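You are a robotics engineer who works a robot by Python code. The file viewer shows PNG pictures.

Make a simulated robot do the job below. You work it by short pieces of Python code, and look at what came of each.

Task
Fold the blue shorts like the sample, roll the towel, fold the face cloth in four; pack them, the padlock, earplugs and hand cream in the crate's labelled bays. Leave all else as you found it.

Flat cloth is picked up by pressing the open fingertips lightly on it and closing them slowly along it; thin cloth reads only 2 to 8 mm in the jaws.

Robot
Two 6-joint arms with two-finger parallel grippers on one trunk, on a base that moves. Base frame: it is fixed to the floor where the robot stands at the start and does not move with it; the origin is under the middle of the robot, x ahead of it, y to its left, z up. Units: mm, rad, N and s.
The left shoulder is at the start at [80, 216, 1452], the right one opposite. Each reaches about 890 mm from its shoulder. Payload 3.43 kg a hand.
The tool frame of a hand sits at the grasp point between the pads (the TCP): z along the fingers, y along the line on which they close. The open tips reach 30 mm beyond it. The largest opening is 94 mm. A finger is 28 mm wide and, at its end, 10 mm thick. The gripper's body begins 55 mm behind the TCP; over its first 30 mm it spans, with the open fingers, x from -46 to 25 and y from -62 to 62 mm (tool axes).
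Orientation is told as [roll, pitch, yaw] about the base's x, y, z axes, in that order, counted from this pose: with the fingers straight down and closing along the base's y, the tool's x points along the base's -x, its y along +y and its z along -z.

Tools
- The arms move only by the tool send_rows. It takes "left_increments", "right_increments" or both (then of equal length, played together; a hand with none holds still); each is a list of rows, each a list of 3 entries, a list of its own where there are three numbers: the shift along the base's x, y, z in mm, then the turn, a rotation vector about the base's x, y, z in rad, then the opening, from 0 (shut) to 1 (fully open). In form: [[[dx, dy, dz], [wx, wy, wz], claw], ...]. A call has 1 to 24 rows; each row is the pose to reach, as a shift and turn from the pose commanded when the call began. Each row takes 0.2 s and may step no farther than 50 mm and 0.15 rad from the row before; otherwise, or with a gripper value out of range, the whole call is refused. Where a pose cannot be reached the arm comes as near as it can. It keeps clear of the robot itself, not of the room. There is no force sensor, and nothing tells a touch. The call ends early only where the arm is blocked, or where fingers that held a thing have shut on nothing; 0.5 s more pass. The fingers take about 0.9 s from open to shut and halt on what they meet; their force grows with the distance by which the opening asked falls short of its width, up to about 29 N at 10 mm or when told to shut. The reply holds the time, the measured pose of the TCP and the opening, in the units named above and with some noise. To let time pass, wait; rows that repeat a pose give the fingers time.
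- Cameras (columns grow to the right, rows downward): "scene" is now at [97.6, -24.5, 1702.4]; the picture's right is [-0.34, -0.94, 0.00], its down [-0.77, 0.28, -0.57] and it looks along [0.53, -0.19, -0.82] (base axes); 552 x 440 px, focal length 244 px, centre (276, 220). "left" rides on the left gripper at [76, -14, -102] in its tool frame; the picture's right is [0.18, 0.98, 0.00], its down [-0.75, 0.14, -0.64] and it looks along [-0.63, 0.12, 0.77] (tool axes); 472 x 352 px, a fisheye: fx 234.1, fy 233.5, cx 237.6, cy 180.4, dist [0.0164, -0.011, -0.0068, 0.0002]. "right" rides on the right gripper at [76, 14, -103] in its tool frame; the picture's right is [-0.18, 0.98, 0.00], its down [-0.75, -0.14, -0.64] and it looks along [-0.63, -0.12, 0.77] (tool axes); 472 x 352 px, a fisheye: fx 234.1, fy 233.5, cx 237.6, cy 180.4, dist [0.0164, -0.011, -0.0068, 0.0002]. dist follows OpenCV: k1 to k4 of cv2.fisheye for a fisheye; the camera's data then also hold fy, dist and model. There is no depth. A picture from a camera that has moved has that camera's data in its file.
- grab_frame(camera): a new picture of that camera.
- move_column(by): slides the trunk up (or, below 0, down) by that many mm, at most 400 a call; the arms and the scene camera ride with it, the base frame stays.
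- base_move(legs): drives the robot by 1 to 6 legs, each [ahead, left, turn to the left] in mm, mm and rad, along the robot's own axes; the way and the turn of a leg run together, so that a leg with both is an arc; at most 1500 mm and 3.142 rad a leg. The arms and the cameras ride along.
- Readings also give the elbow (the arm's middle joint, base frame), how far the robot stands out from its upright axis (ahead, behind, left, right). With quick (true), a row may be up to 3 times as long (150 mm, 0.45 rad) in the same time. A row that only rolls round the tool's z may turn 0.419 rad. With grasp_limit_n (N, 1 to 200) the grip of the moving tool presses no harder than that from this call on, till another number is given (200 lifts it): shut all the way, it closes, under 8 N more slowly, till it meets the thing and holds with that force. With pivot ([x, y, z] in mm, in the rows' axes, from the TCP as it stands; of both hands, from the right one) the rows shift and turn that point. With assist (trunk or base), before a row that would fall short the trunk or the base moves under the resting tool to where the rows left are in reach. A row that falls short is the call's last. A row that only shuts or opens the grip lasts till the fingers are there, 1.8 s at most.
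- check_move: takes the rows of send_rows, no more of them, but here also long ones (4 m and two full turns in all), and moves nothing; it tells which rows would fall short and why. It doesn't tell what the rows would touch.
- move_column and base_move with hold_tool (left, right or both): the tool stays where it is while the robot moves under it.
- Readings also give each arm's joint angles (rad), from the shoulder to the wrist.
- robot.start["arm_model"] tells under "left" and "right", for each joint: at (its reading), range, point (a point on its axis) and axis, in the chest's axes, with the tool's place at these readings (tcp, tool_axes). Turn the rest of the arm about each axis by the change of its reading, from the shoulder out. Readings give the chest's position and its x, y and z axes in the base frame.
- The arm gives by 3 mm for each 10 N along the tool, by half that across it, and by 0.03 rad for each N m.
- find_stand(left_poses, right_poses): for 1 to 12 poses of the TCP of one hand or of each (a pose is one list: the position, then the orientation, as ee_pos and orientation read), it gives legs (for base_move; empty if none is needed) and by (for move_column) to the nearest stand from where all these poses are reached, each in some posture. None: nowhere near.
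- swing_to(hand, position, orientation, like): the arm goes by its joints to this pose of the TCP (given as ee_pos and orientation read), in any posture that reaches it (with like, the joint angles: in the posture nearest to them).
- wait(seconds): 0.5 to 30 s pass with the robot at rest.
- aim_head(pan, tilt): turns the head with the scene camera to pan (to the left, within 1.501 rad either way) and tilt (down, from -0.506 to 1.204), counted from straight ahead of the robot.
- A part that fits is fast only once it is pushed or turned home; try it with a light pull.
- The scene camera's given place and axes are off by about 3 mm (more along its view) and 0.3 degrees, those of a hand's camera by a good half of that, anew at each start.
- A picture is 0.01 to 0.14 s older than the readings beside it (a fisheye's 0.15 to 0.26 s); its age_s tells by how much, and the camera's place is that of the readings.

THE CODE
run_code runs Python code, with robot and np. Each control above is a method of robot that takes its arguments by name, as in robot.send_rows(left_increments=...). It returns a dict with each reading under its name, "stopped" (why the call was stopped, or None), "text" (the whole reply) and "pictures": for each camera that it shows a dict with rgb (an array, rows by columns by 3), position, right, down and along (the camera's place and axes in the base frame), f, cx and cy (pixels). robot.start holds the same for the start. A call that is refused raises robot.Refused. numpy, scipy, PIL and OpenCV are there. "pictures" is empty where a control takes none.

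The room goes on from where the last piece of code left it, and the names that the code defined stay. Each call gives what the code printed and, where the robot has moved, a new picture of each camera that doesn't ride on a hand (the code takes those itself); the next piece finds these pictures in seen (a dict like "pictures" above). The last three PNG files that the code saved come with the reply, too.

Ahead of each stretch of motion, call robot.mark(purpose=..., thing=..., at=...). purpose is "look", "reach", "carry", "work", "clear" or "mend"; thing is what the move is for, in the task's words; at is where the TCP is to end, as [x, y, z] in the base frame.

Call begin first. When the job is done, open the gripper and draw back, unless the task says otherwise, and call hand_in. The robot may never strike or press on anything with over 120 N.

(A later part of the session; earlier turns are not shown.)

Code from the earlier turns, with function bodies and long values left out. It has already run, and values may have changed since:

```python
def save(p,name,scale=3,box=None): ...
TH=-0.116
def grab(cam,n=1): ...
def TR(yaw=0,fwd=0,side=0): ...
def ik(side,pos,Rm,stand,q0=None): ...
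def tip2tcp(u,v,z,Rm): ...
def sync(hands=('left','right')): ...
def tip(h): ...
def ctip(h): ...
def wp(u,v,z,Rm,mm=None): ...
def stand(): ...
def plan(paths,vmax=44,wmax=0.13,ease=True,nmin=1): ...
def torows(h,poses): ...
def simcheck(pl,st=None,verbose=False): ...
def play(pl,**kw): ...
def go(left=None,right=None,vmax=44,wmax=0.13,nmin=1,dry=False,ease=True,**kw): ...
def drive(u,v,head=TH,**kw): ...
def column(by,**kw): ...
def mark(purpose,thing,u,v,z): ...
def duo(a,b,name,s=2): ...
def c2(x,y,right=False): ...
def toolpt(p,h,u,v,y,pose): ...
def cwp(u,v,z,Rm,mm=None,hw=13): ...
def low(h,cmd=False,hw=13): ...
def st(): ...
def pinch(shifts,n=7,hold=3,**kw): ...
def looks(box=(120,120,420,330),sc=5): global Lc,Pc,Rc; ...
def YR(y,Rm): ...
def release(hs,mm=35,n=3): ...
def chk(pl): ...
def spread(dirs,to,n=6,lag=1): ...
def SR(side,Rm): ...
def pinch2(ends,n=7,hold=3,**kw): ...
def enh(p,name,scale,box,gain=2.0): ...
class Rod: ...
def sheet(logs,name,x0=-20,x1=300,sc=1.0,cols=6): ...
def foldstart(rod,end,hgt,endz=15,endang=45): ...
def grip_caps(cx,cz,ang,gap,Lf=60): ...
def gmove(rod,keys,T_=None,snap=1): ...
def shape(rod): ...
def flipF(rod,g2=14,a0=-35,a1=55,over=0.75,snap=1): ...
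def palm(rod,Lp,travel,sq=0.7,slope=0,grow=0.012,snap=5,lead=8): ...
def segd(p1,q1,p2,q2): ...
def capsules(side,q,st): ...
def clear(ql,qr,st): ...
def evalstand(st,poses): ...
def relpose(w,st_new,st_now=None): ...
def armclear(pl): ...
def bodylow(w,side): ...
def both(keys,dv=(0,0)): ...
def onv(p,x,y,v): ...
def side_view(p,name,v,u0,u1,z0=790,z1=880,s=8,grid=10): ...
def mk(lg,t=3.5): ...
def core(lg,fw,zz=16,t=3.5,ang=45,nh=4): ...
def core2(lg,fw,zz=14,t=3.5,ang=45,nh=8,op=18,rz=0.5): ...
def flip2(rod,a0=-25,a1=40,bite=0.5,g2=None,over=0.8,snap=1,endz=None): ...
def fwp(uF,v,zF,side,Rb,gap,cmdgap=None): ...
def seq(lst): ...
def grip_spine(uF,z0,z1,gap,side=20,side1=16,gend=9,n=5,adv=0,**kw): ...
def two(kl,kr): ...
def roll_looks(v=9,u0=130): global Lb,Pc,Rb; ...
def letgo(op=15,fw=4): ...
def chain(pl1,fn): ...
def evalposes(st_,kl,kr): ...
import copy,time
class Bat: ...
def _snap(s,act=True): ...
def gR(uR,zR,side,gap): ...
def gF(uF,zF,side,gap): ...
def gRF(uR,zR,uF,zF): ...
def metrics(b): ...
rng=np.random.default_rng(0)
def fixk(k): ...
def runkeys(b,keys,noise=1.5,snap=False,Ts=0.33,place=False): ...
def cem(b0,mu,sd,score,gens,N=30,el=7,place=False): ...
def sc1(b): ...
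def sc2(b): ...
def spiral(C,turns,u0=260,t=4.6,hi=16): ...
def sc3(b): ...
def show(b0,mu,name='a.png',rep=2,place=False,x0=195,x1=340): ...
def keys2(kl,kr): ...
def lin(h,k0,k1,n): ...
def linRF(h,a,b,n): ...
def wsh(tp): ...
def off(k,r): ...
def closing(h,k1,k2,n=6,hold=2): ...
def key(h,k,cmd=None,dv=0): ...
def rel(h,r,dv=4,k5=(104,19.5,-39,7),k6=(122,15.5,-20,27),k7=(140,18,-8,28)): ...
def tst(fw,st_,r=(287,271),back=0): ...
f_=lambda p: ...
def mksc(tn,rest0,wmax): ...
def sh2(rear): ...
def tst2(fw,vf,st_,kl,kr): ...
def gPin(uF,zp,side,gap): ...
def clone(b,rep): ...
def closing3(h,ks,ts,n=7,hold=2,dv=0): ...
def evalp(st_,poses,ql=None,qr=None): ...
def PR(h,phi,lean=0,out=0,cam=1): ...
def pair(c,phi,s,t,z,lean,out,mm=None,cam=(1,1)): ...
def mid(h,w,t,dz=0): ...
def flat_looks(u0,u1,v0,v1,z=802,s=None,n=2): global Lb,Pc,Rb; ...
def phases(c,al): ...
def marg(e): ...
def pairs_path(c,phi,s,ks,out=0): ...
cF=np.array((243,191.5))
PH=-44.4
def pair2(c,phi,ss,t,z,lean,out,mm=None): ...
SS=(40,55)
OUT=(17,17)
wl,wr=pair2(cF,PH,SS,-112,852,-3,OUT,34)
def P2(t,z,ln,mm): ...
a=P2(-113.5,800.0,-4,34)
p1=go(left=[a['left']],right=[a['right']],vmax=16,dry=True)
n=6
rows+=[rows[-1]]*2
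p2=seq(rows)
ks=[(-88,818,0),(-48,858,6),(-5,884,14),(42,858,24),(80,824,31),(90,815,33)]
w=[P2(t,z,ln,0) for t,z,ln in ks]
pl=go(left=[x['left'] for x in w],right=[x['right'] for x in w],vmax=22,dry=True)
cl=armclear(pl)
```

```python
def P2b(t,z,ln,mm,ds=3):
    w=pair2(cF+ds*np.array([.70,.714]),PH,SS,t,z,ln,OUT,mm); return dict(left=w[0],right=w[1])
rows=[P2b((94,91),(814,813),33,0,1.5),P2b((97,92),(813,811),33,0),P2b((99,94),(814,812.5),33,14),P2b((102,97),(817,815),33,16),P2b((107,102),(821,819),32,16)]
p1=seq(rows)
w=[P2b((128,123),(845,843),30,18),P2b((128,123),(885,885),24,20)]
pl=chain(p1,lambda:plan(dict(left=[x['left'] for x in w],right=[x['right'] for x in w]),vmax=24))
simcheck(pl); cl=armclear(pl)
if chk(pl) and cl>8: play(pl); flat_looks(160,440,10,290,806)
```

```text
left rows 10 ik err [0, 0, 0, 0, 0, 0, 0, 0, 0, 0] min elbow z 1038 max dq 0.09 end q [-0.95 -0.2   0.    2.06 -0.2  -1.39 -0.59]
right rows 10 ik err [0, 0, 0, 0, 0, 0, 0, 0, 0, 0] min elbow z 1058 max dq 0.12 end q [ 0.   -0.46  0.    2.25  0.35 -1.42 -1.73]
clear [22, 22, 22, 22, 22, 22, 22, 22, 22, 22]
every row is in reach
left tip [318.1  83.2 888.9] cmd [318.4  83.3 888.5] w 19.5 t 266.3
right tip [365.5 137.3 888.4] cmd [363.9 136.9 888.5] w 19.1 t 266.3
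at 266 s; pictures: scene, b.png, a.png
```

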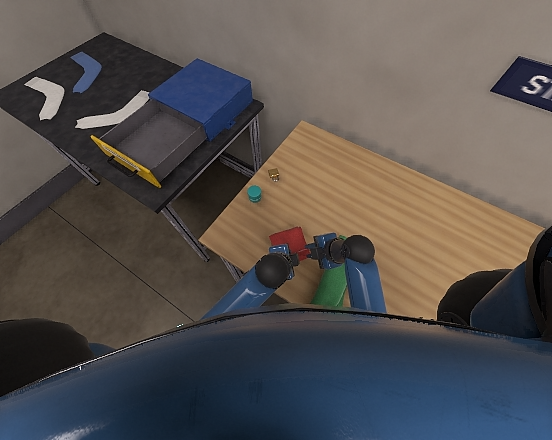

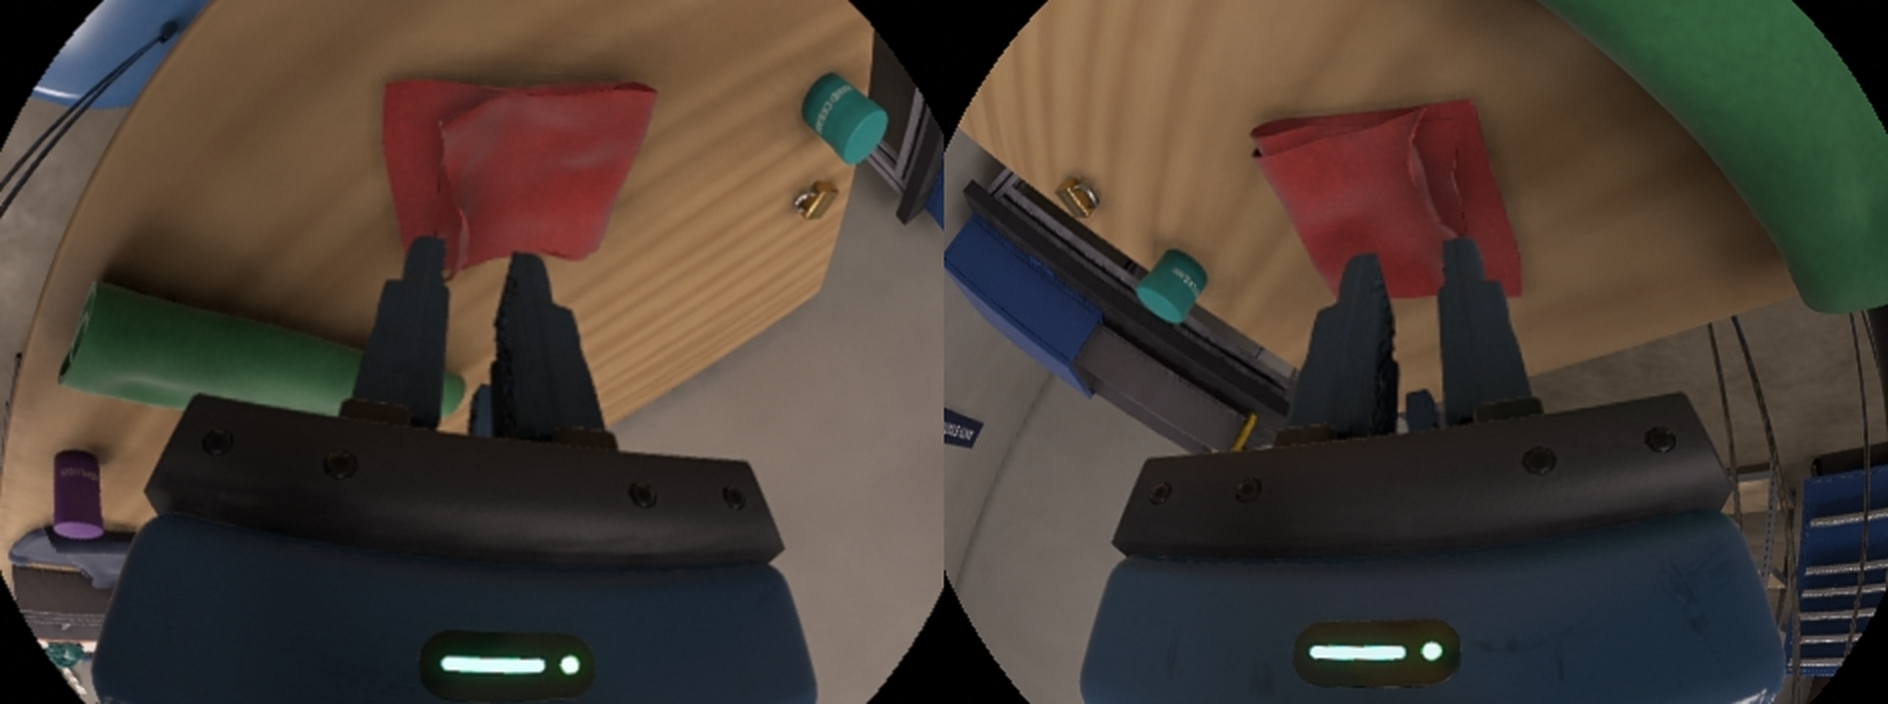

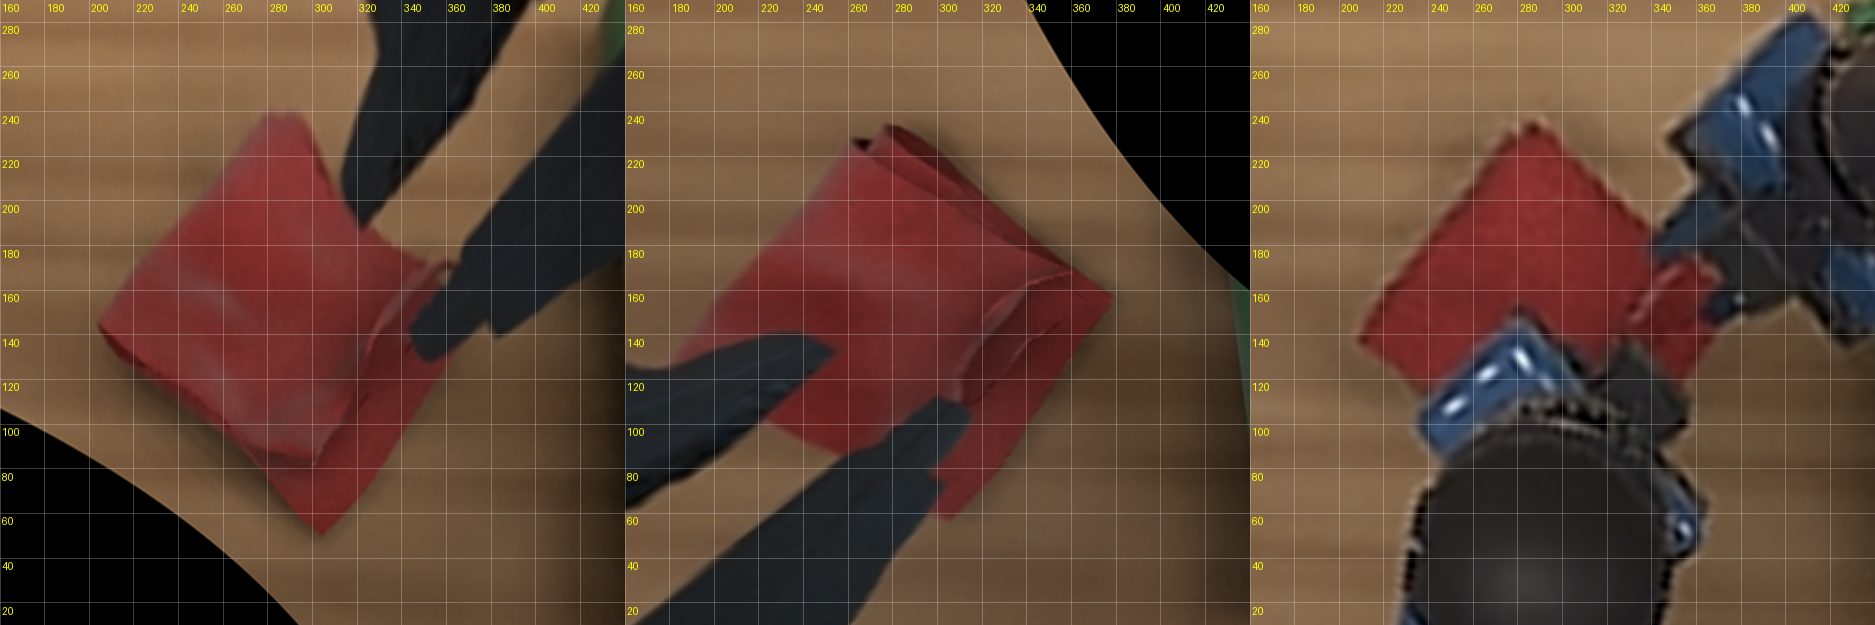

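```python
Lb=grab('left',4);Rb=grab('right',4)
save(Lb,'a.png',9,(180,30,340,150)); save(Rb,'b.png',9,(145,40,305,160))
```

```text
at 266 s; pictures: a.png, b.png
```

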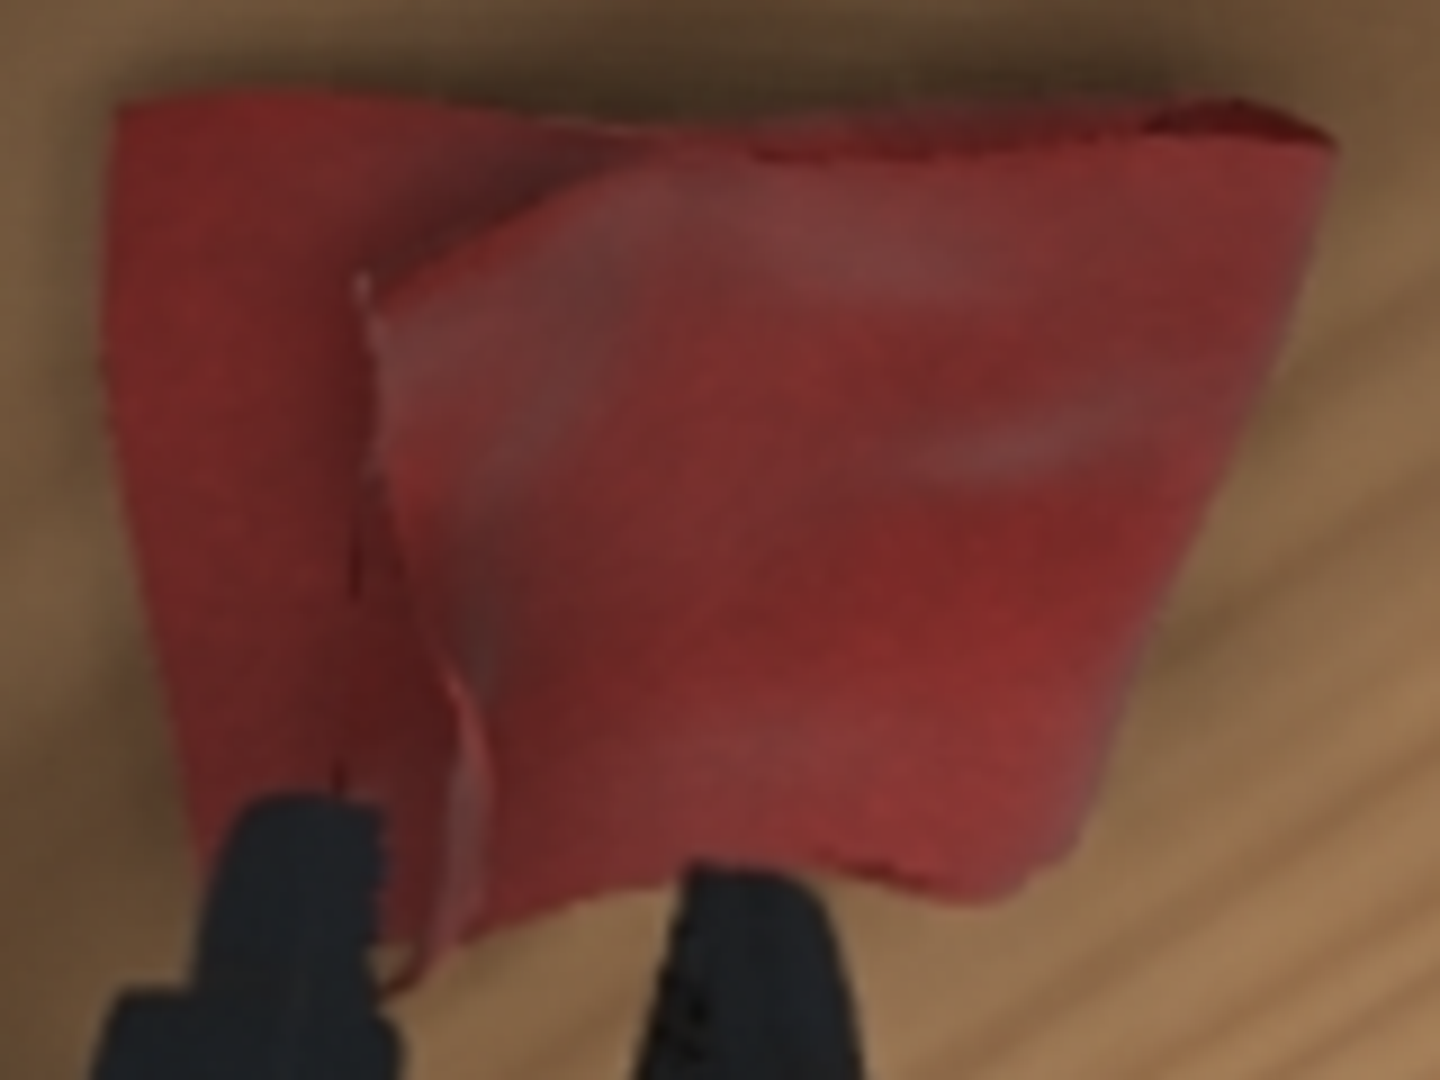

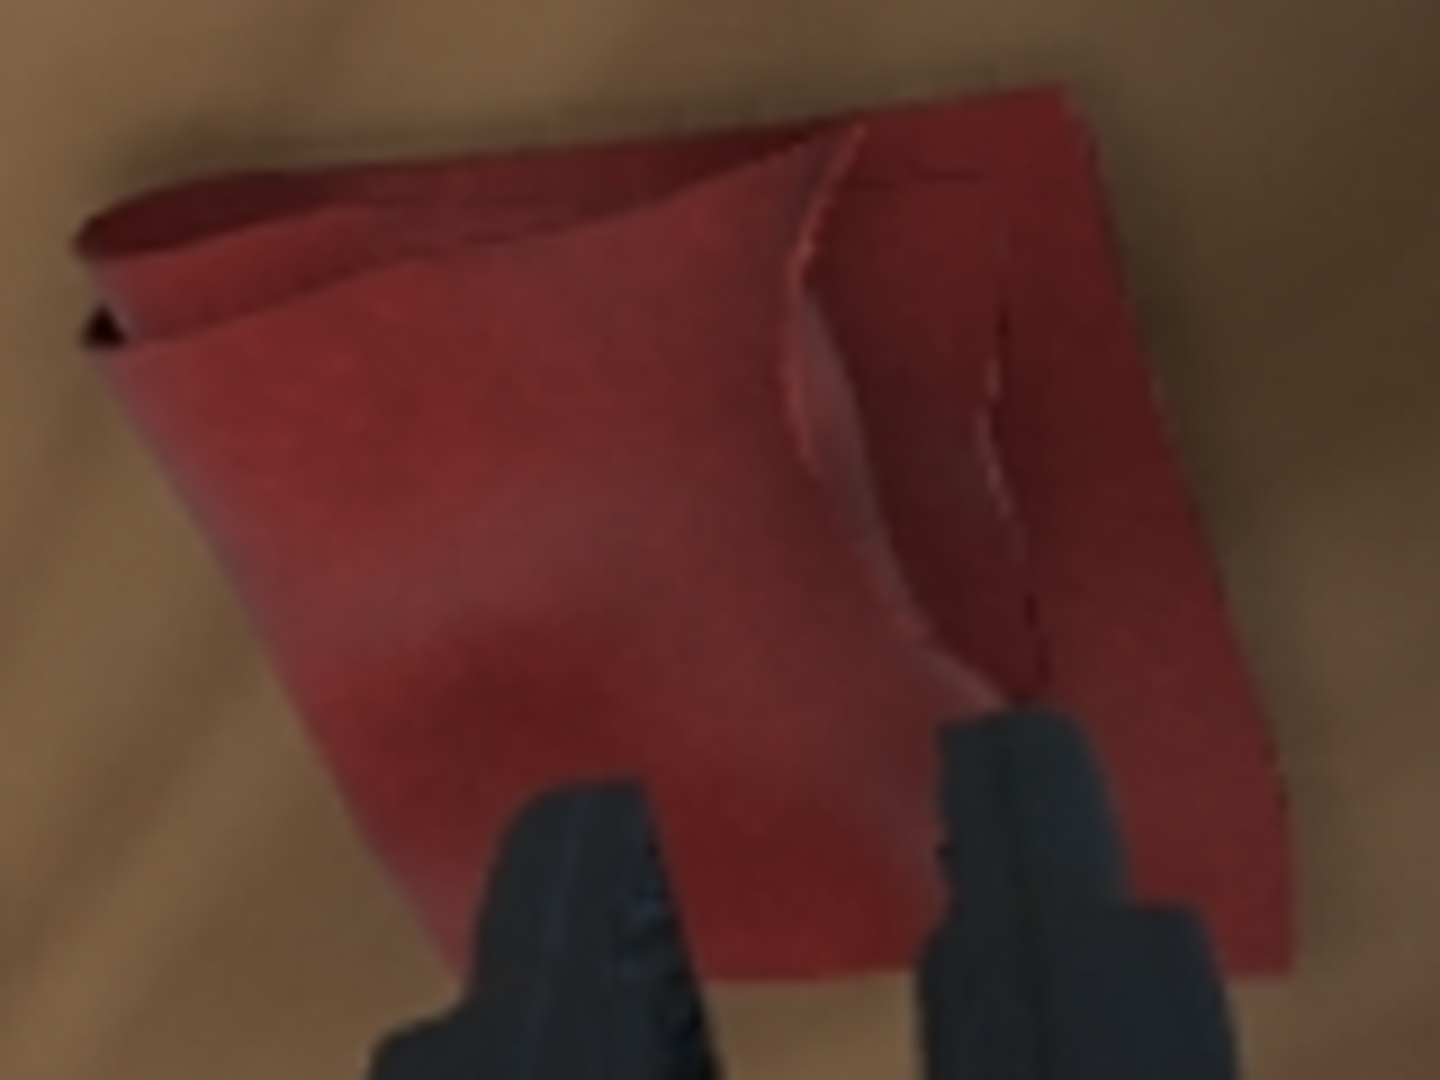

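```python
PS=[dict(lg=13,mt=.3,mf=2),dict(lg=14,mt=.45,mc=.7,mf=2),dict(lg=14.4,mt=.35,mc=.9,mf=1.2,yl=1.3),dict(lg=13.6,mc=1.0,mt=.4,mf=2.5,yl=1.0)]
sh3=[(487,21),(470,21),(459,19),(457,14),(464,11.5),(482,11.5),(497,13),(500,20),(492,25.6),(472,26),(455,24.5),(449,16),(454,8),(470,7),(495,7),(512,8),(519,15),(512,25),(495,30.5),(470,31),(450,28),(440,18),(442,6),(453,2.25),(800,2.25)]
b9=Bat(PS,L=400); b9.setshape(sh3); b9.rest(1.0); r,f,h=b9.shape(); e=b9.x[:,-1].real; print(r.round(),f.round(),h.round(),e.round())
fr=np.maximum(f,e)+3
b=clone(b9,3); b.log=[]; r=np.tile(r,3); fr=np.tile(fr,3); c=(np.maximum(r-3,fr-93)+fr)/2; g=fr-np.maximum(r-3,fr-93)
zc=np.repeat([0.6,4,10],4); A=lambda *a: np.stack(np.broadcast_arrays(*a),-1).astype(float)
b.place(A(c,50,0,g)); b.move(A(c,0.6,0,g)); b.move(A(c,0.6+(zc-0.6)*.4,0,60)); b.move(A(c,zc,0,38)); b.move(A(c,zc,0,5),0.5); b.move(A(c,zc+35,0,5),0.5); b.move(A(c,zc+4,0,5),0.5,False); b.move(A(c,zc+6,0,56),0.6); b.move(A(c,70,0,58),0.6,False); b.rest(1.0)
b.draw('a.png',sc=1.25,hh=100,x0=400,x1=570,ks=range(12)); print(np.round(np.array(metrics(b)),1))
```

```text
[435. 435. 435. 436.] [520. 519. 521. 522.] [29. 30. 28. 28.] [532. 532. 532. 532.]
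[[  2.5   2.5   2.9   2.3   2.5   2.    2.3   2.2   2.    2.    2.4   2.1]
 [ 86.9  81.1  81.3  63.1  84.4  84.   78.9  72.9  88.5  83.   86.5  83.2]
 [ 27.4  32.4  39.   43.5  33.9  26.8  33.4  37.5  24.2  27.2  29.9  36.1]
 [  0.    0.    1.2  11.2   2.9   0.    5.1   9.7   0.    0.    2.1   5.1]
 [ -0.   -0.    4.9  15.9  -0.   -0.    9.9   8.6  -0.   -0.    6.8   7.8]
 [100.  120.  100.   90.  100.  140.  110.  110.  130.  140.  100.  100. ]]
at 266 s; pictures: a.png
```

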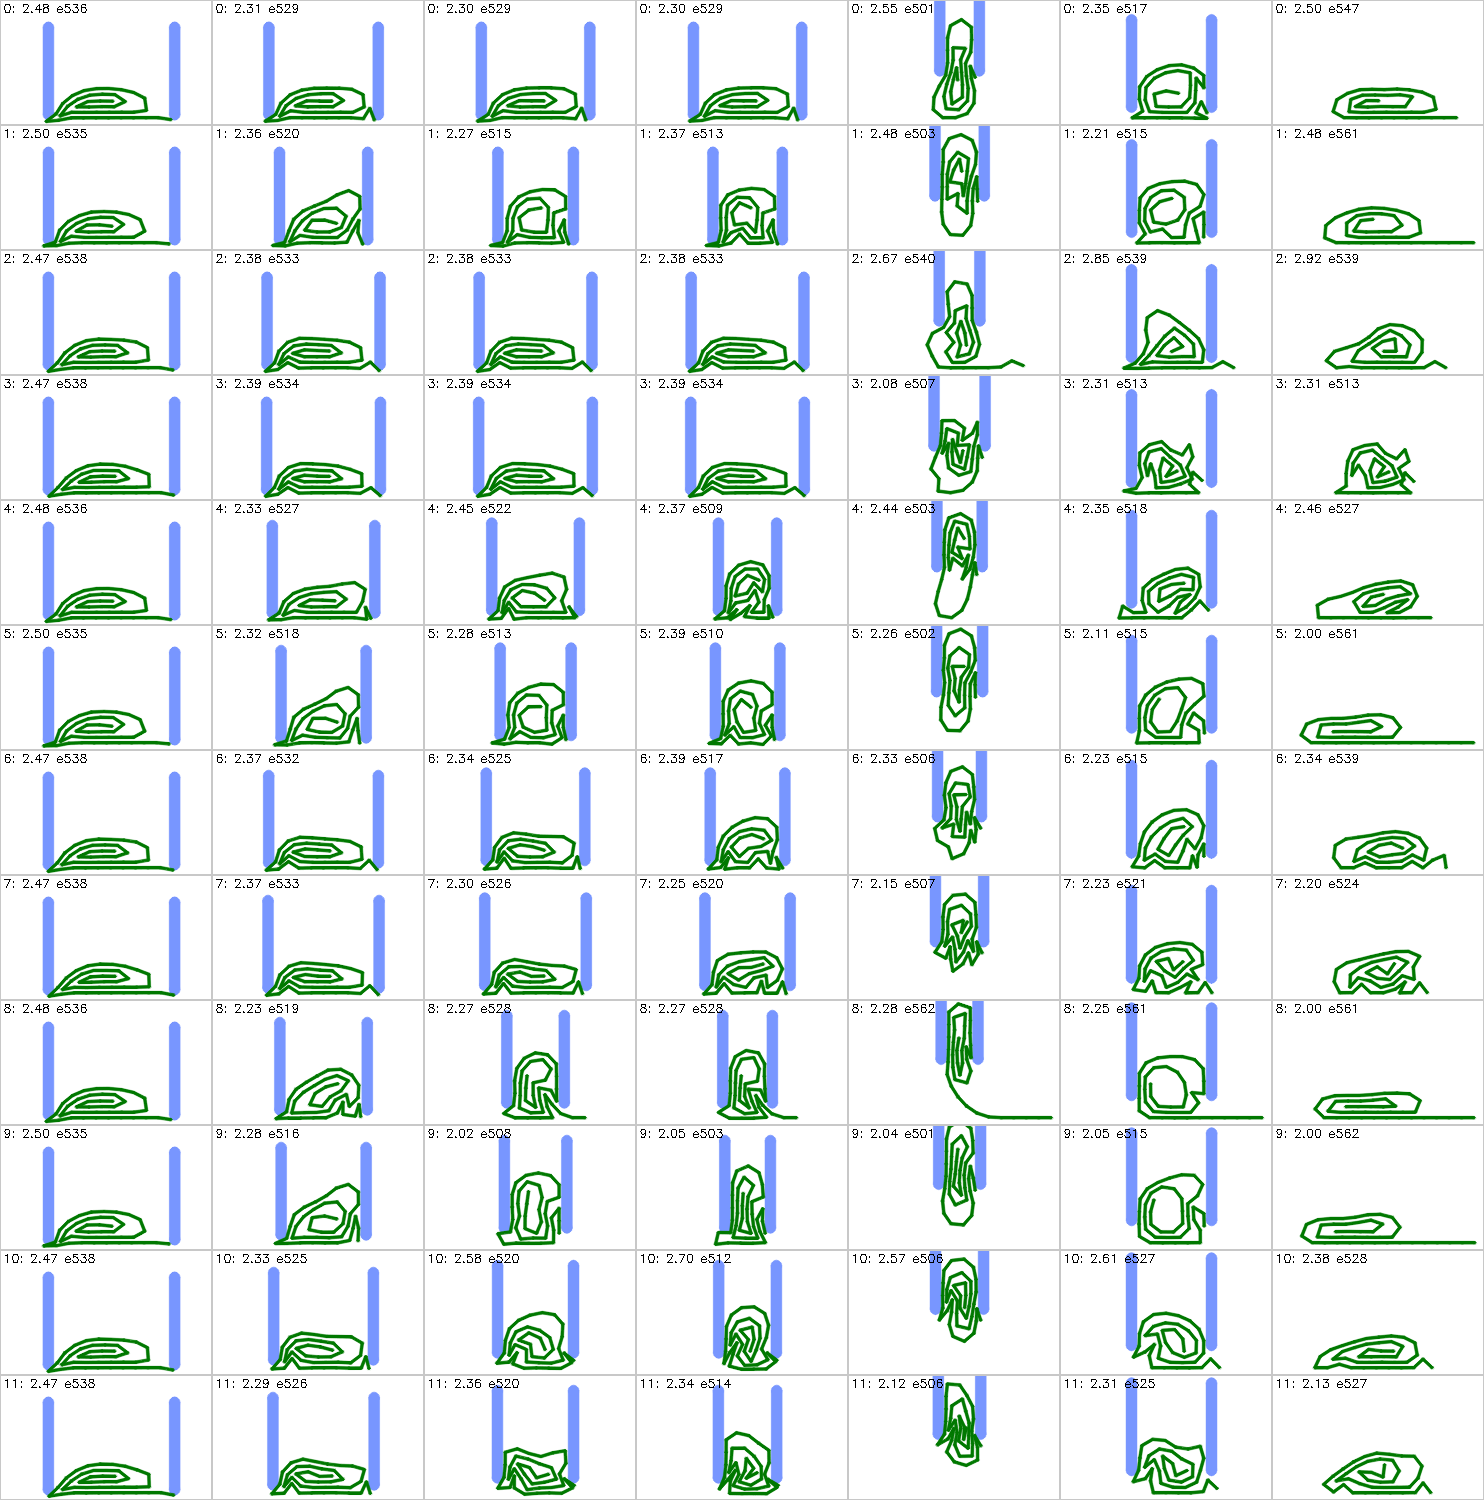

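```python
_step0=Bat.__dict__['step'] if not hasattr(Bat,'step0') else Bat.step0
Bat.step0=_step0
def _step(s,act=True):
    s.step0(act)
    for w,hh in getattr(s,'walls',()):
        x=s.x; X=np.concatenate([x,(x[:,1:]+x[:,:-1])/2],1); r=X-(w+1j*np.clip(X.imag,0,hh-2)); d=np.abs(r)+1e-9; pen=2+s.t/2-d
        if (pen>0).any():
            V=np.concatenate([s.v,(s.v[:,1:]+s.v[:,:-1])/2],1); nn=r/d; vr=V*nn.conj(); N=np.maximum(0,300*pen-0.2*vr.real)*(pen>0)
            G=(N-1j*0.4*N*np.tanh(vr.imag/10))*nn; n=s.n; F=G[:,:n].copy(); F[:,1:]+=G[:,n:]/2; F[:,:-1]+=G[:,n:]/2; s.v+=s.dt*F/s.m
Bat.step=_step
b10=clone(b9,1); b10.log=[]; r=b9.shape()[0]; o=np.c_[r,0*r,0*r,0*r]
b10.place(gRF(-5,41,42,60)+o)
for k in(gRF(-5,1.2,42,20),gRF(9,2,41,15.5),(37,14.5,4,5)): b10.move(np.array(k)+o,0.4,False)
b10.snap(); b10.move(np.array((50,55,0,5))+o,0.5); b10.move((480,125,0,5),0.8)
def laybay(keys,name):
    b=clone(b10,len(keys)); b.log=[]; b.walls=[(448,37),(548,37)]; K=np.repeat(np.array(keys,float),4,0)+[450,0,0,0]
    for j in range(K.shape[1]): b.move(K[:,j],0.5)
    b.rest(1.0); b.draw(name,sc=1.2,hh=105,x0=420,x1=600); print(np.round(np.array(metrics(b)),1)); return b
b10.draw('b.png',sc=1.5,hh=140,x0=410,x1=570)
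keys=[[(45,85,0,5),(24,58,0,5),(45,52,-25,5),(66,40,-35,5),(72,46,-25,26),(84,80,-20,28)],
      [(45,85,0,5),(24,58,0,5),(42,52,-20,5),(58,34,-25,5),(62,38,-12,26),(66,80,-10,28)],
      [(30,85,0,5),(26,58,0,5),(48,54,-30,5),(72,48,-40,5),(78,54,-35,24),(100,85,-30,26)]]
bb=laybay(keys,'a.png')
```

```text
[[ 2.4  2.1  2.   2.5  2.   2.6  2.6  2.5  2.   2.   2.   2. ]
 [88.3 85.  85.5 76.6 88.2 88.2 80.5 81.3 96.5 96.3 89.5 93.1]
 [34.2 35.5 34.3 42.8 30.5 35.1 35.9 32.6 42.1 37.1 31.3 35. ]
 [ 2.9  3.   3.6  2.9  3.6  3.   3.1  3.3  4.   3.2  3.6  5.6]
 [-0.   3.9  4.  -0.  -0.   4.2 -0.  -0.  -2.2 -2.2  4.  -2.2]
 [50.  60.  60.  50.  50.  60.  50.  50.   0.   0.  70.   0. ]]
at 266 s; pictures: b.png, a.png
```

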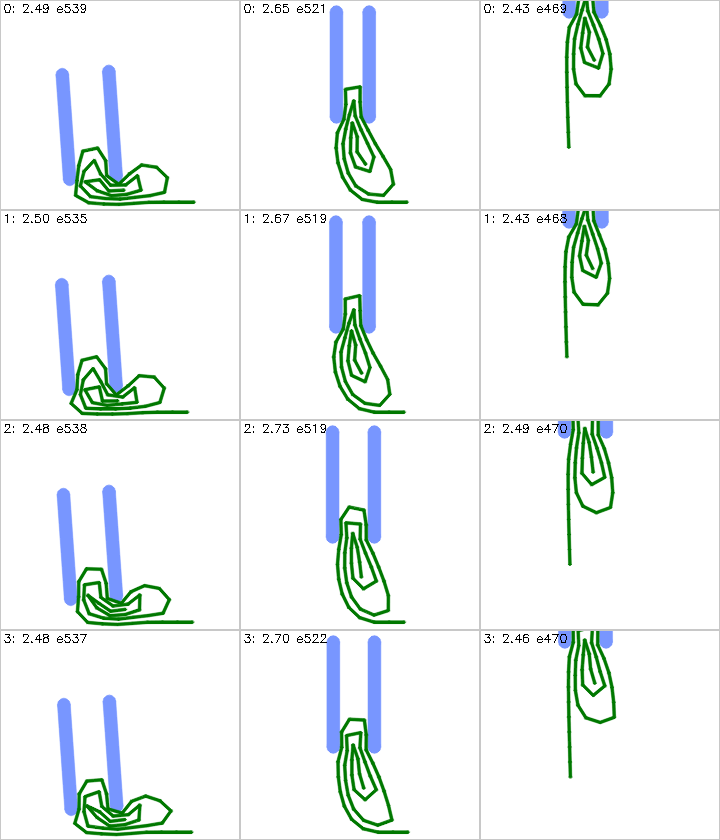

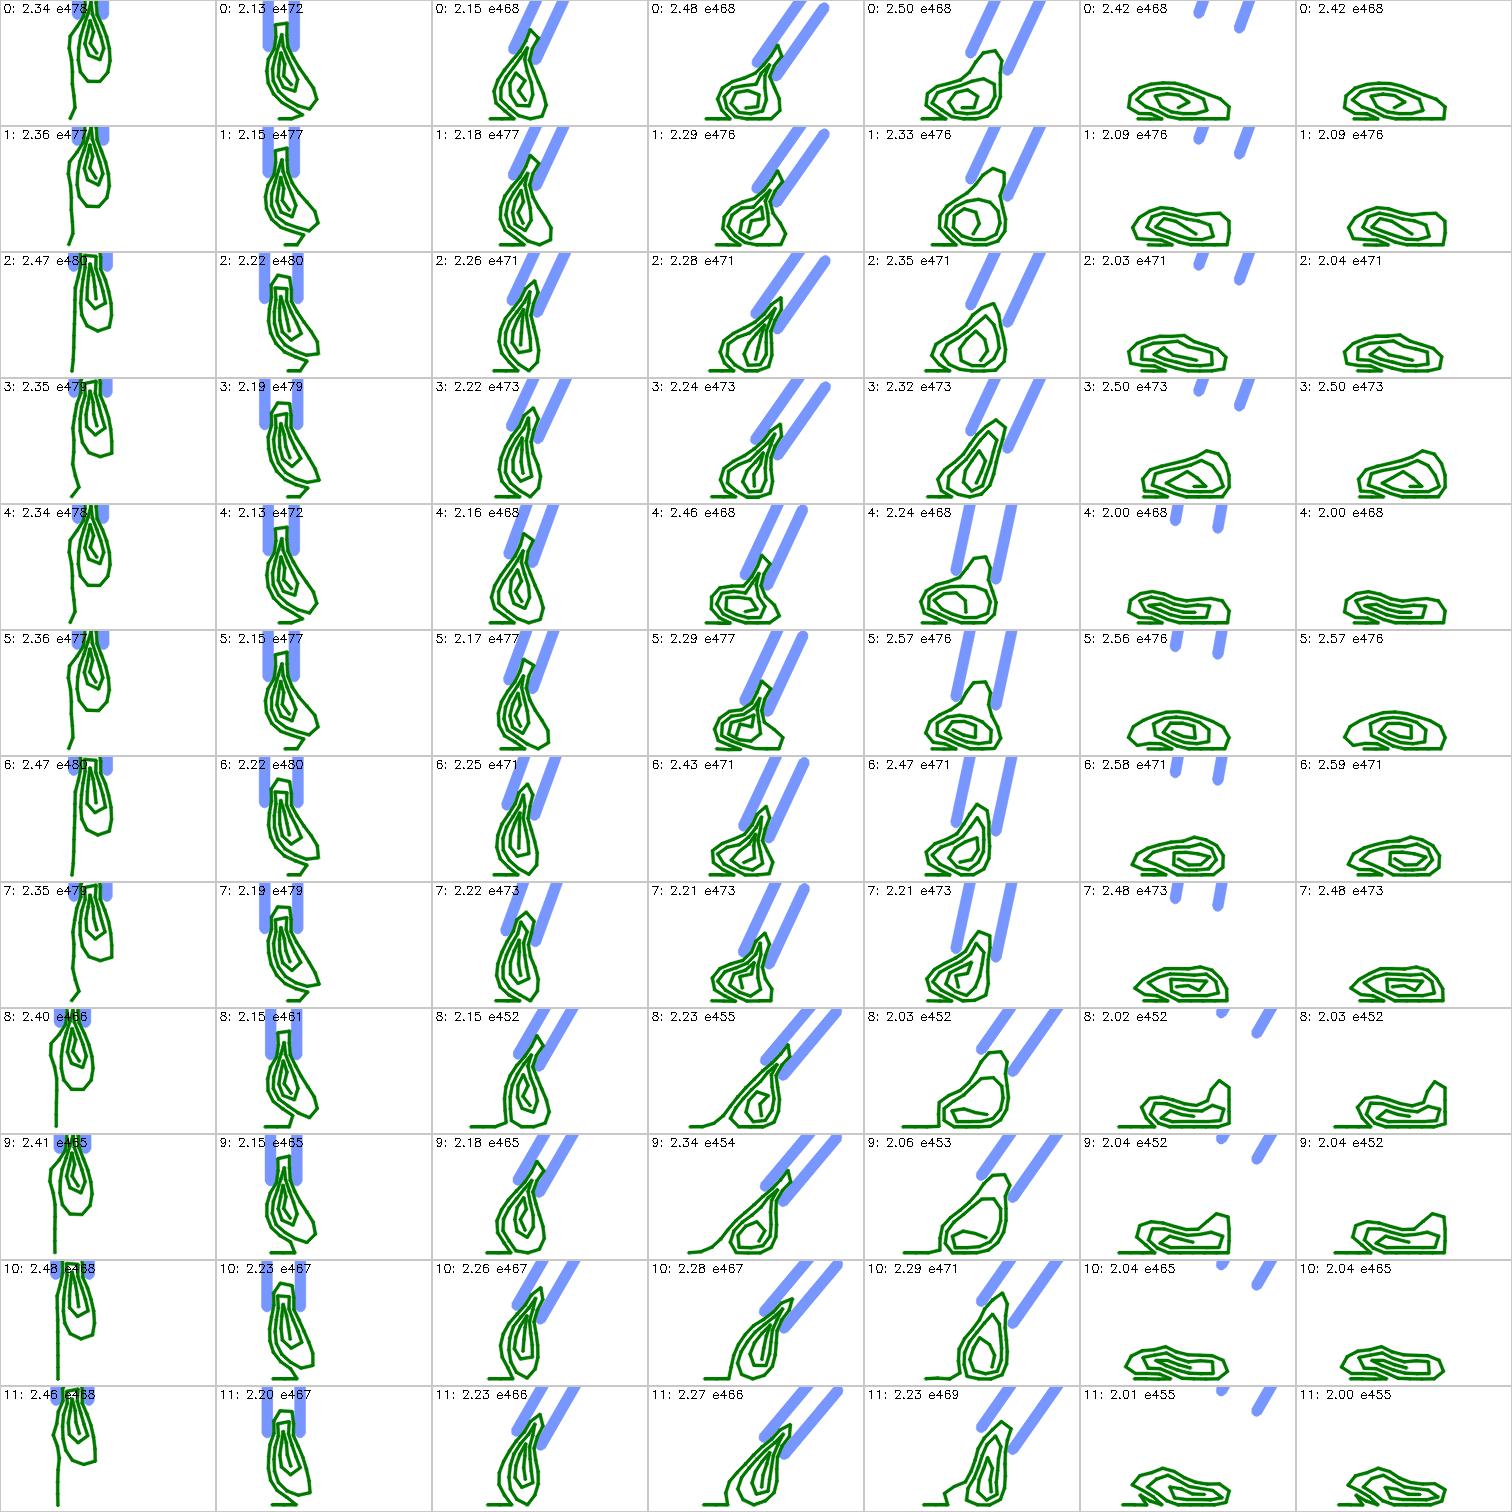

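```python
def wallpen(K):
    """K: ...x m x 4 keys (x from the rear divider); how far the fingers' outer profile comes within 6 mm of a divider"""
    t=np.linspace(0,1,5)[:,None,None,None]; Q=(K[None,:,:-1]*(1-t)+K[None,:,1:]*t); a=np.radians(Q[...,2]); up=-np.sin(a)+1j*np.cos(a); y=np.cos(a)+1j*np.sin(a); c=Q[...,0]+1j*Q[...,1]; worst=np.zeros(K.shape[0])
    for sg in(-1,1):
        for l,th in((0,9),(16,10),(17,15),(30,17),(45,20)):
            p=c+sg*y*(Q[...,3]/2+th)+up*l
            for w,d in((0,1),(96,-1)):
                dist=np.hypot(np.maximum(0,(p.real-w)*d),np.maximum(0,p.imag-38)); worst=np.maximum(worst,(6-dist).max((0,2)))
    return worst
def runbay(b0,C,snap=False,noise=2.0,Ts=0.38):
    N=len(C); b=clone(b0,N); b.log=[]; b.walls=[(448,37),(548,37)]; K=np.repeat(C,b0.K,0)+[450,0,0,0]; K[:,:,0]+=rng.normal(0,noise,(b.K,1)); K[:,:,1]+=rng.normal(0,noise,(b.K,1))
    for j in range(K.shape[1]): b.move(K[:,j],Ts,snap)
    b.move(b.g+[0,40,0,0],0.25,False); b.rest(0.7,snap); return b
b11=clone(b10,1); b11.move((530,125,0,5),0.6,False); b11.move((530,125,0,5),0.6,False)
def scb(b):
    turn=b.th.sum(1)/2/np.pi; rev=np.maximum(0,-b.th-0.12).sum(1); w=np.ptp(b.x.real,axis=1)+b.t
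    return np.minimum(turn,3.0)-0.12*rev-0.015*np.maximum(0,w-80)
mu8=np.array([(72,98,0,5),(48,74,0,5),(24,56,0,5),(44,52,-22,5),(62,36,-30,5),(66,42,-18,26),(72,75,-14,28)],float)
sd8=np.array([(5,5,3,0),(6,5,6,0),(5,6,8,0),(7,6,8,0),(6,6,7,0),(6,6,9,4),(8,6,8,4)],float)
t0=time.time()
for g in range(10):
    N=28; C=fixk(mu8+sd8*rng.normal(size=(N,)+mu8.shape)); C[0]=fixk(mu8); C[...,2]=np.clip(C[...,2],-38,15)
    sc=np.nan_to_num(scb(runbay(b11,C)),nan=-9).reshape(N,4); v=sc.mean(1)-0.4*sc.std(1)-0.08*wallpen(C); i=np.argsort(-v)[:7]
    print(g,v[0].round(2),v[i[0]].round(2),np.median(v).round(2)); mu8=0.25*mu8+0.75*C[i].mean(0); sd8=0.7*sd8+0.3*(C[i].std(0)+0.1*sd8)
print(time.time()-t0,mu8.round(1),wallpen(mu8[None]))
bb=runbay(b11,np.tile(mu8,(2,1,1)),True,Ts=0.5); bb.draw('a.png',sc=1.25,hh=110,x0=420,x1=600); print(np.round(np.array(metrics(bb)),1))
```

```text
0 2.68 2.88 2.49
1 2.67 2.88 2.42
2 2.91 2.91 2.53
3 2.9 2.9 2.52
4 2.89 2.91 2.66
5 2.9 2.91 2.67
6 2.9 2.9 2.7
7 2.87 2.91 2.86
8 2.88 2.9 2.86
9 2.89 2.92 2.88
207.1605212688446 [[ 76.   93.1   5.7   5. ]
 [ 52.8  73.9   1.6   5. ]
 [ 19.9  49.5 -12.2   5. ]
 [ 45.9  40.4 -32.    5. ]
 [ 60.6  34.8 -27.5   5. ]
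 [ 60.8  39.1 -13.8  26.2]
 [ 71.5  68.1 -16.   27.9]] [0.]
[[ 3.   3.   3.   3.   3.   3.   3.   3. ]
 [88.1 86.2 80.6 81.9 87.4 85.8 78.7 82.1]
 [34.3 35.5 31.6 34.2 36.5 35.1 32.9 33.7]
 [ 0.1  0.1  0.7  0.6  0.1  0.1  0.9  0.5]
 [-0.1 -0.1 -0.2 -0.1 -0.1 -0.1 -0.2 -0.1]
 [50.  50.  40.  50.  50.  40.  40.  50. ]]
at 266 s; pictures: a.png
```

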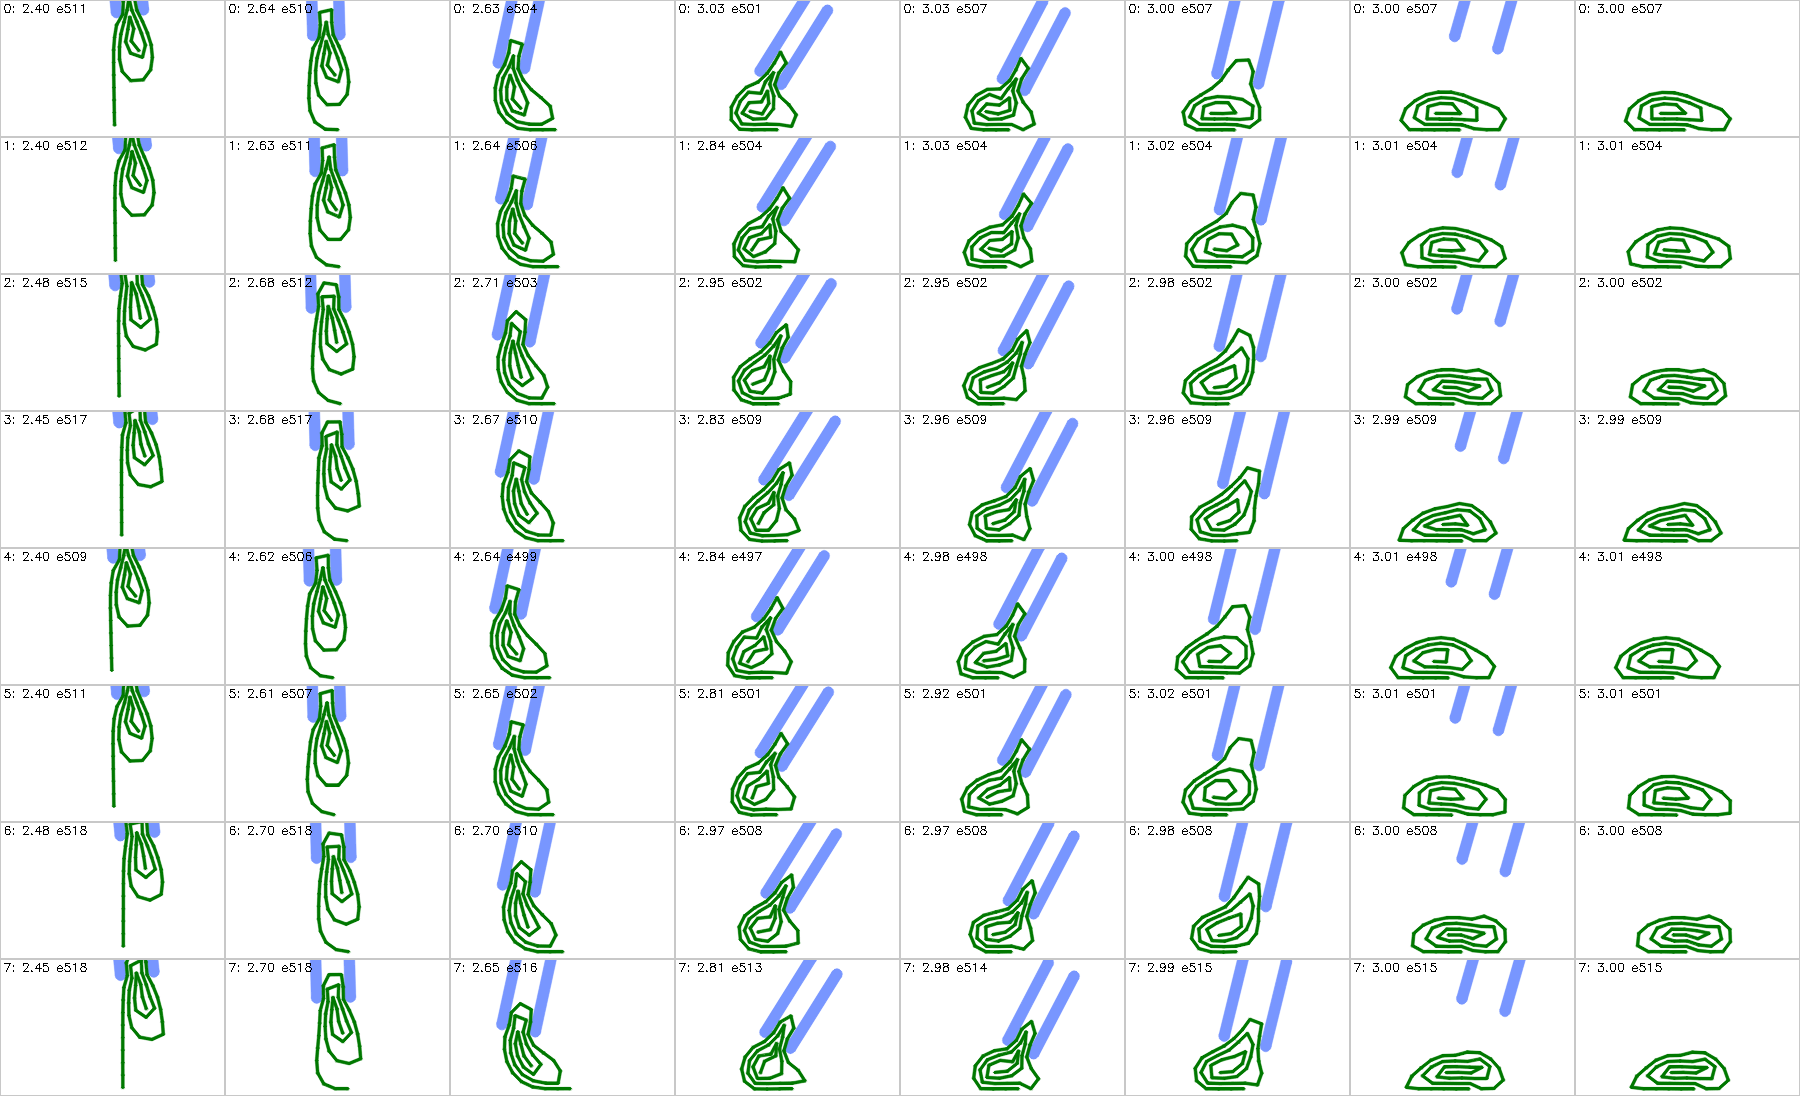

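```python
import inspect, time
names=['sync','stand','tip','ctip','low','st','TR','SR','YR','PR','wp','cwp','key','off','gRF','gF','gR','closing','closing3','rel','pair','pair2','pairs_path','mid','go','plan','play','chk','simcheck','armclear','chain','seq','release','pinch','pinch2','drive','column','mark','relpose','ik','evalp','grab','looks','flat_looks','roll_looks','top','side_view','duo','save','onz','tt','c2','proj']
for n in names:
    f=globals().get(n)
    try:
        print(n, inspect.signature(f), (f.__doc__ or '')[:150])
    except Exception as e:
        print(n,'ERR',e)
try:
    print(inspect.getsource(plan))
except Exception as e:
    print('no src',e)
st()
```

```text
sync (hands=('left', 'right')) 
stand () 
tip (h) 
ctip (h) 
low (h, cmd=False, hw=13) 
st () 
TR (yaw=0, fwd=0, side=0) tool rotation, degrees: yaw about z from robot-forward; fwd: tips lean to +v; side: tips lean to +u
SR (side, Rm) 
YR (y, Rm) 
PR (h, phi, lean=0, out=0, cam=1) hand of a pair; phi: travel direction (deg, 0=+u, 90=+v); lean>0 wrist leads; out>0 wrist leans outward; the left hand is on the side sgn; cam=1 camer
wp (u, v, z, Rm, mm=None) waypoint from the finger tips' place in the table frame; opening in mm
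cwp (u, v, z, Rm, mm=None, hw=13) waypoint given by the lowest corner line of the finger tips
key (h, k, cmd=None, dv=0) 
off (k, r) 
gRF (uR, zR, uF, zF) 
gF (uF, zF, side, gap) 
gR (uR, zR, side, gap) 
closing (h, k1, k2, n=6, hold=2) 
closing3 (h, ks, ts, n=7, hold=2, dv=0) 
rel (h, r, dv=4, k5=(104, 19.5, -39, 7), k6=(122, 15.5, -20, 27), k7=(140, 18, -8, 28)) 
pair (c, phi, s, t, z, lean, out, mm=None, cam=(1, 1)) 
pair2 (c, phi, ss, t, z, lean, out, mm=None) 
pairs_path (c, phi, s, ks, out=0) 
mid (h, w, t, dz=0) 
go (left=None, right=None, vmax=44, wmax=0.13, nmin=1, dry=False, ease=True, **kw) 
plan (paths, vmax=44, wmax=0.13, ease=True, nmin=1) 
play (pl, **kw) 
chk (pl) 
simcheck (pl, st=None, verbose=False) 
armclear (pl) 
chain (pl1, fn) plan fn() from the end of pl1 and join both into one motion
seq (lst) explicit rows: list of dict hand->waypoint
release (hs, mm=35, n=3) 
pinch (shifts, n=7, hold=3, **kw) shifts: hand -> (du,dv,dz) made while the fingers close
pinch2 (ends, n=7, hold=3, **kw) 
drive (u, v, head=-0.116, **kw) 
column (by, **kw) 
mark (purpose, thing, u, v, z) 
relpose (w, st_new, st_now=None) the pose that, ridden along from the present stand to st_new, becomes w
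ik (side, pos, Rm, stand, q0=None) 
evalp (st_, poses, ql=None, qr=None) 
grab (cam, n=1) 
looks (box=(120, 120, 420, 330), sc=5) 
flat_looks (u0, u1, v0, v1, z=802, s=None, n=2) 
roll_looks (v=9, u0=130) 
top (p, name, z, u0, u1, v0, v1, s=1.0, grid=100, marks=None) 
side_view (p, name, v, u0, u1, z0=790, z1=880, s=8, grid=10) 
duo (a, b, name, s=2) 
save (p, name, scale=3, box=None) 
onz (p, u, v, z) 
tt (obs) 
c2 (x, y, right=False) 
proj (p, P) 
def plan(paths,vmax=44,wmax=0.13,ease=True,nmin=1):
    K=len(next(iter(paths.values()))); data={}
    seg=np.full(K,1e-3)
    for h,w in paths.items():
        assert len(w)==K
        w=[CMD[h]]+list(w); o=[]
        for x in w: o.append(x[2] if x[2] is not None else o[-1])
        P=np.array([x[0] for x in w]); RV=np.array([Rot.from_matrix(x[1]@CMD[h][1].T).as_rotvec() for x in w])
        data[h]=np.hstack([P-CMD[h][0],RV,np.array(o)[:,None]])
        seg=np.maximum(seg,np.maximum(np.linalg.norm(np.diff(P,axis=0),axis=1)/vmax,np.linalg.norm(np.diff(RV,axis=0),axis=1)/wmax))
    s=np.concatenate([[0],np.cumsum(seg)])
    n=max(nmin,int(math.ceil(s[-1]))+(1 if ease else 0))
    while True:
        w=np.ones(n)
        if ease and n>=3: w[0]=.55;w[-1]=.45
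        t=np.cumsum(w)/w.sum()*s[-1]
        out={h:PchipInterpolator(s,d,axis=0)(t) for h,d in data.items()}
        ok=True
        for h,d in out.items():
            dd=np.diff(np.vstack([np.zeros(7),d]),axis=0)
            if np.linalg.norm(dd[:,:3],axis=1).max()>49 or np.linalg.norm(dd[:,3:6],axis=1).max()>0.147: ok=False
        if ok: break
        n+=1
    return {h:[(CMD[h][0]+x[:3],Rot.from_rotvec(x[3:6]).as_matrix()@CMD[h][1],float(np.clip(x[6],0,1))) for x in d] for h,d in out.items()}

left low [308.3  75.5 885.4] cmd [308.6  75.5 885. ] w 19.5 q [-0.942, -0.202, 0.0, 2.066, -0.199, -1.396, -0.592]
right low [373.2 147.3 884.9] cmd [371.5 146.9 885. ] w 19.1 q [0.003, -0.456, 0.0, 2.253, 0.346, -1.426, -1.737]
at 266 s; pictures: none, as the robot has not moved
```

```python
p=grab('scene',2); save(p,'a.png',3)
```

```text
at 266 s; pictures: a.png
```

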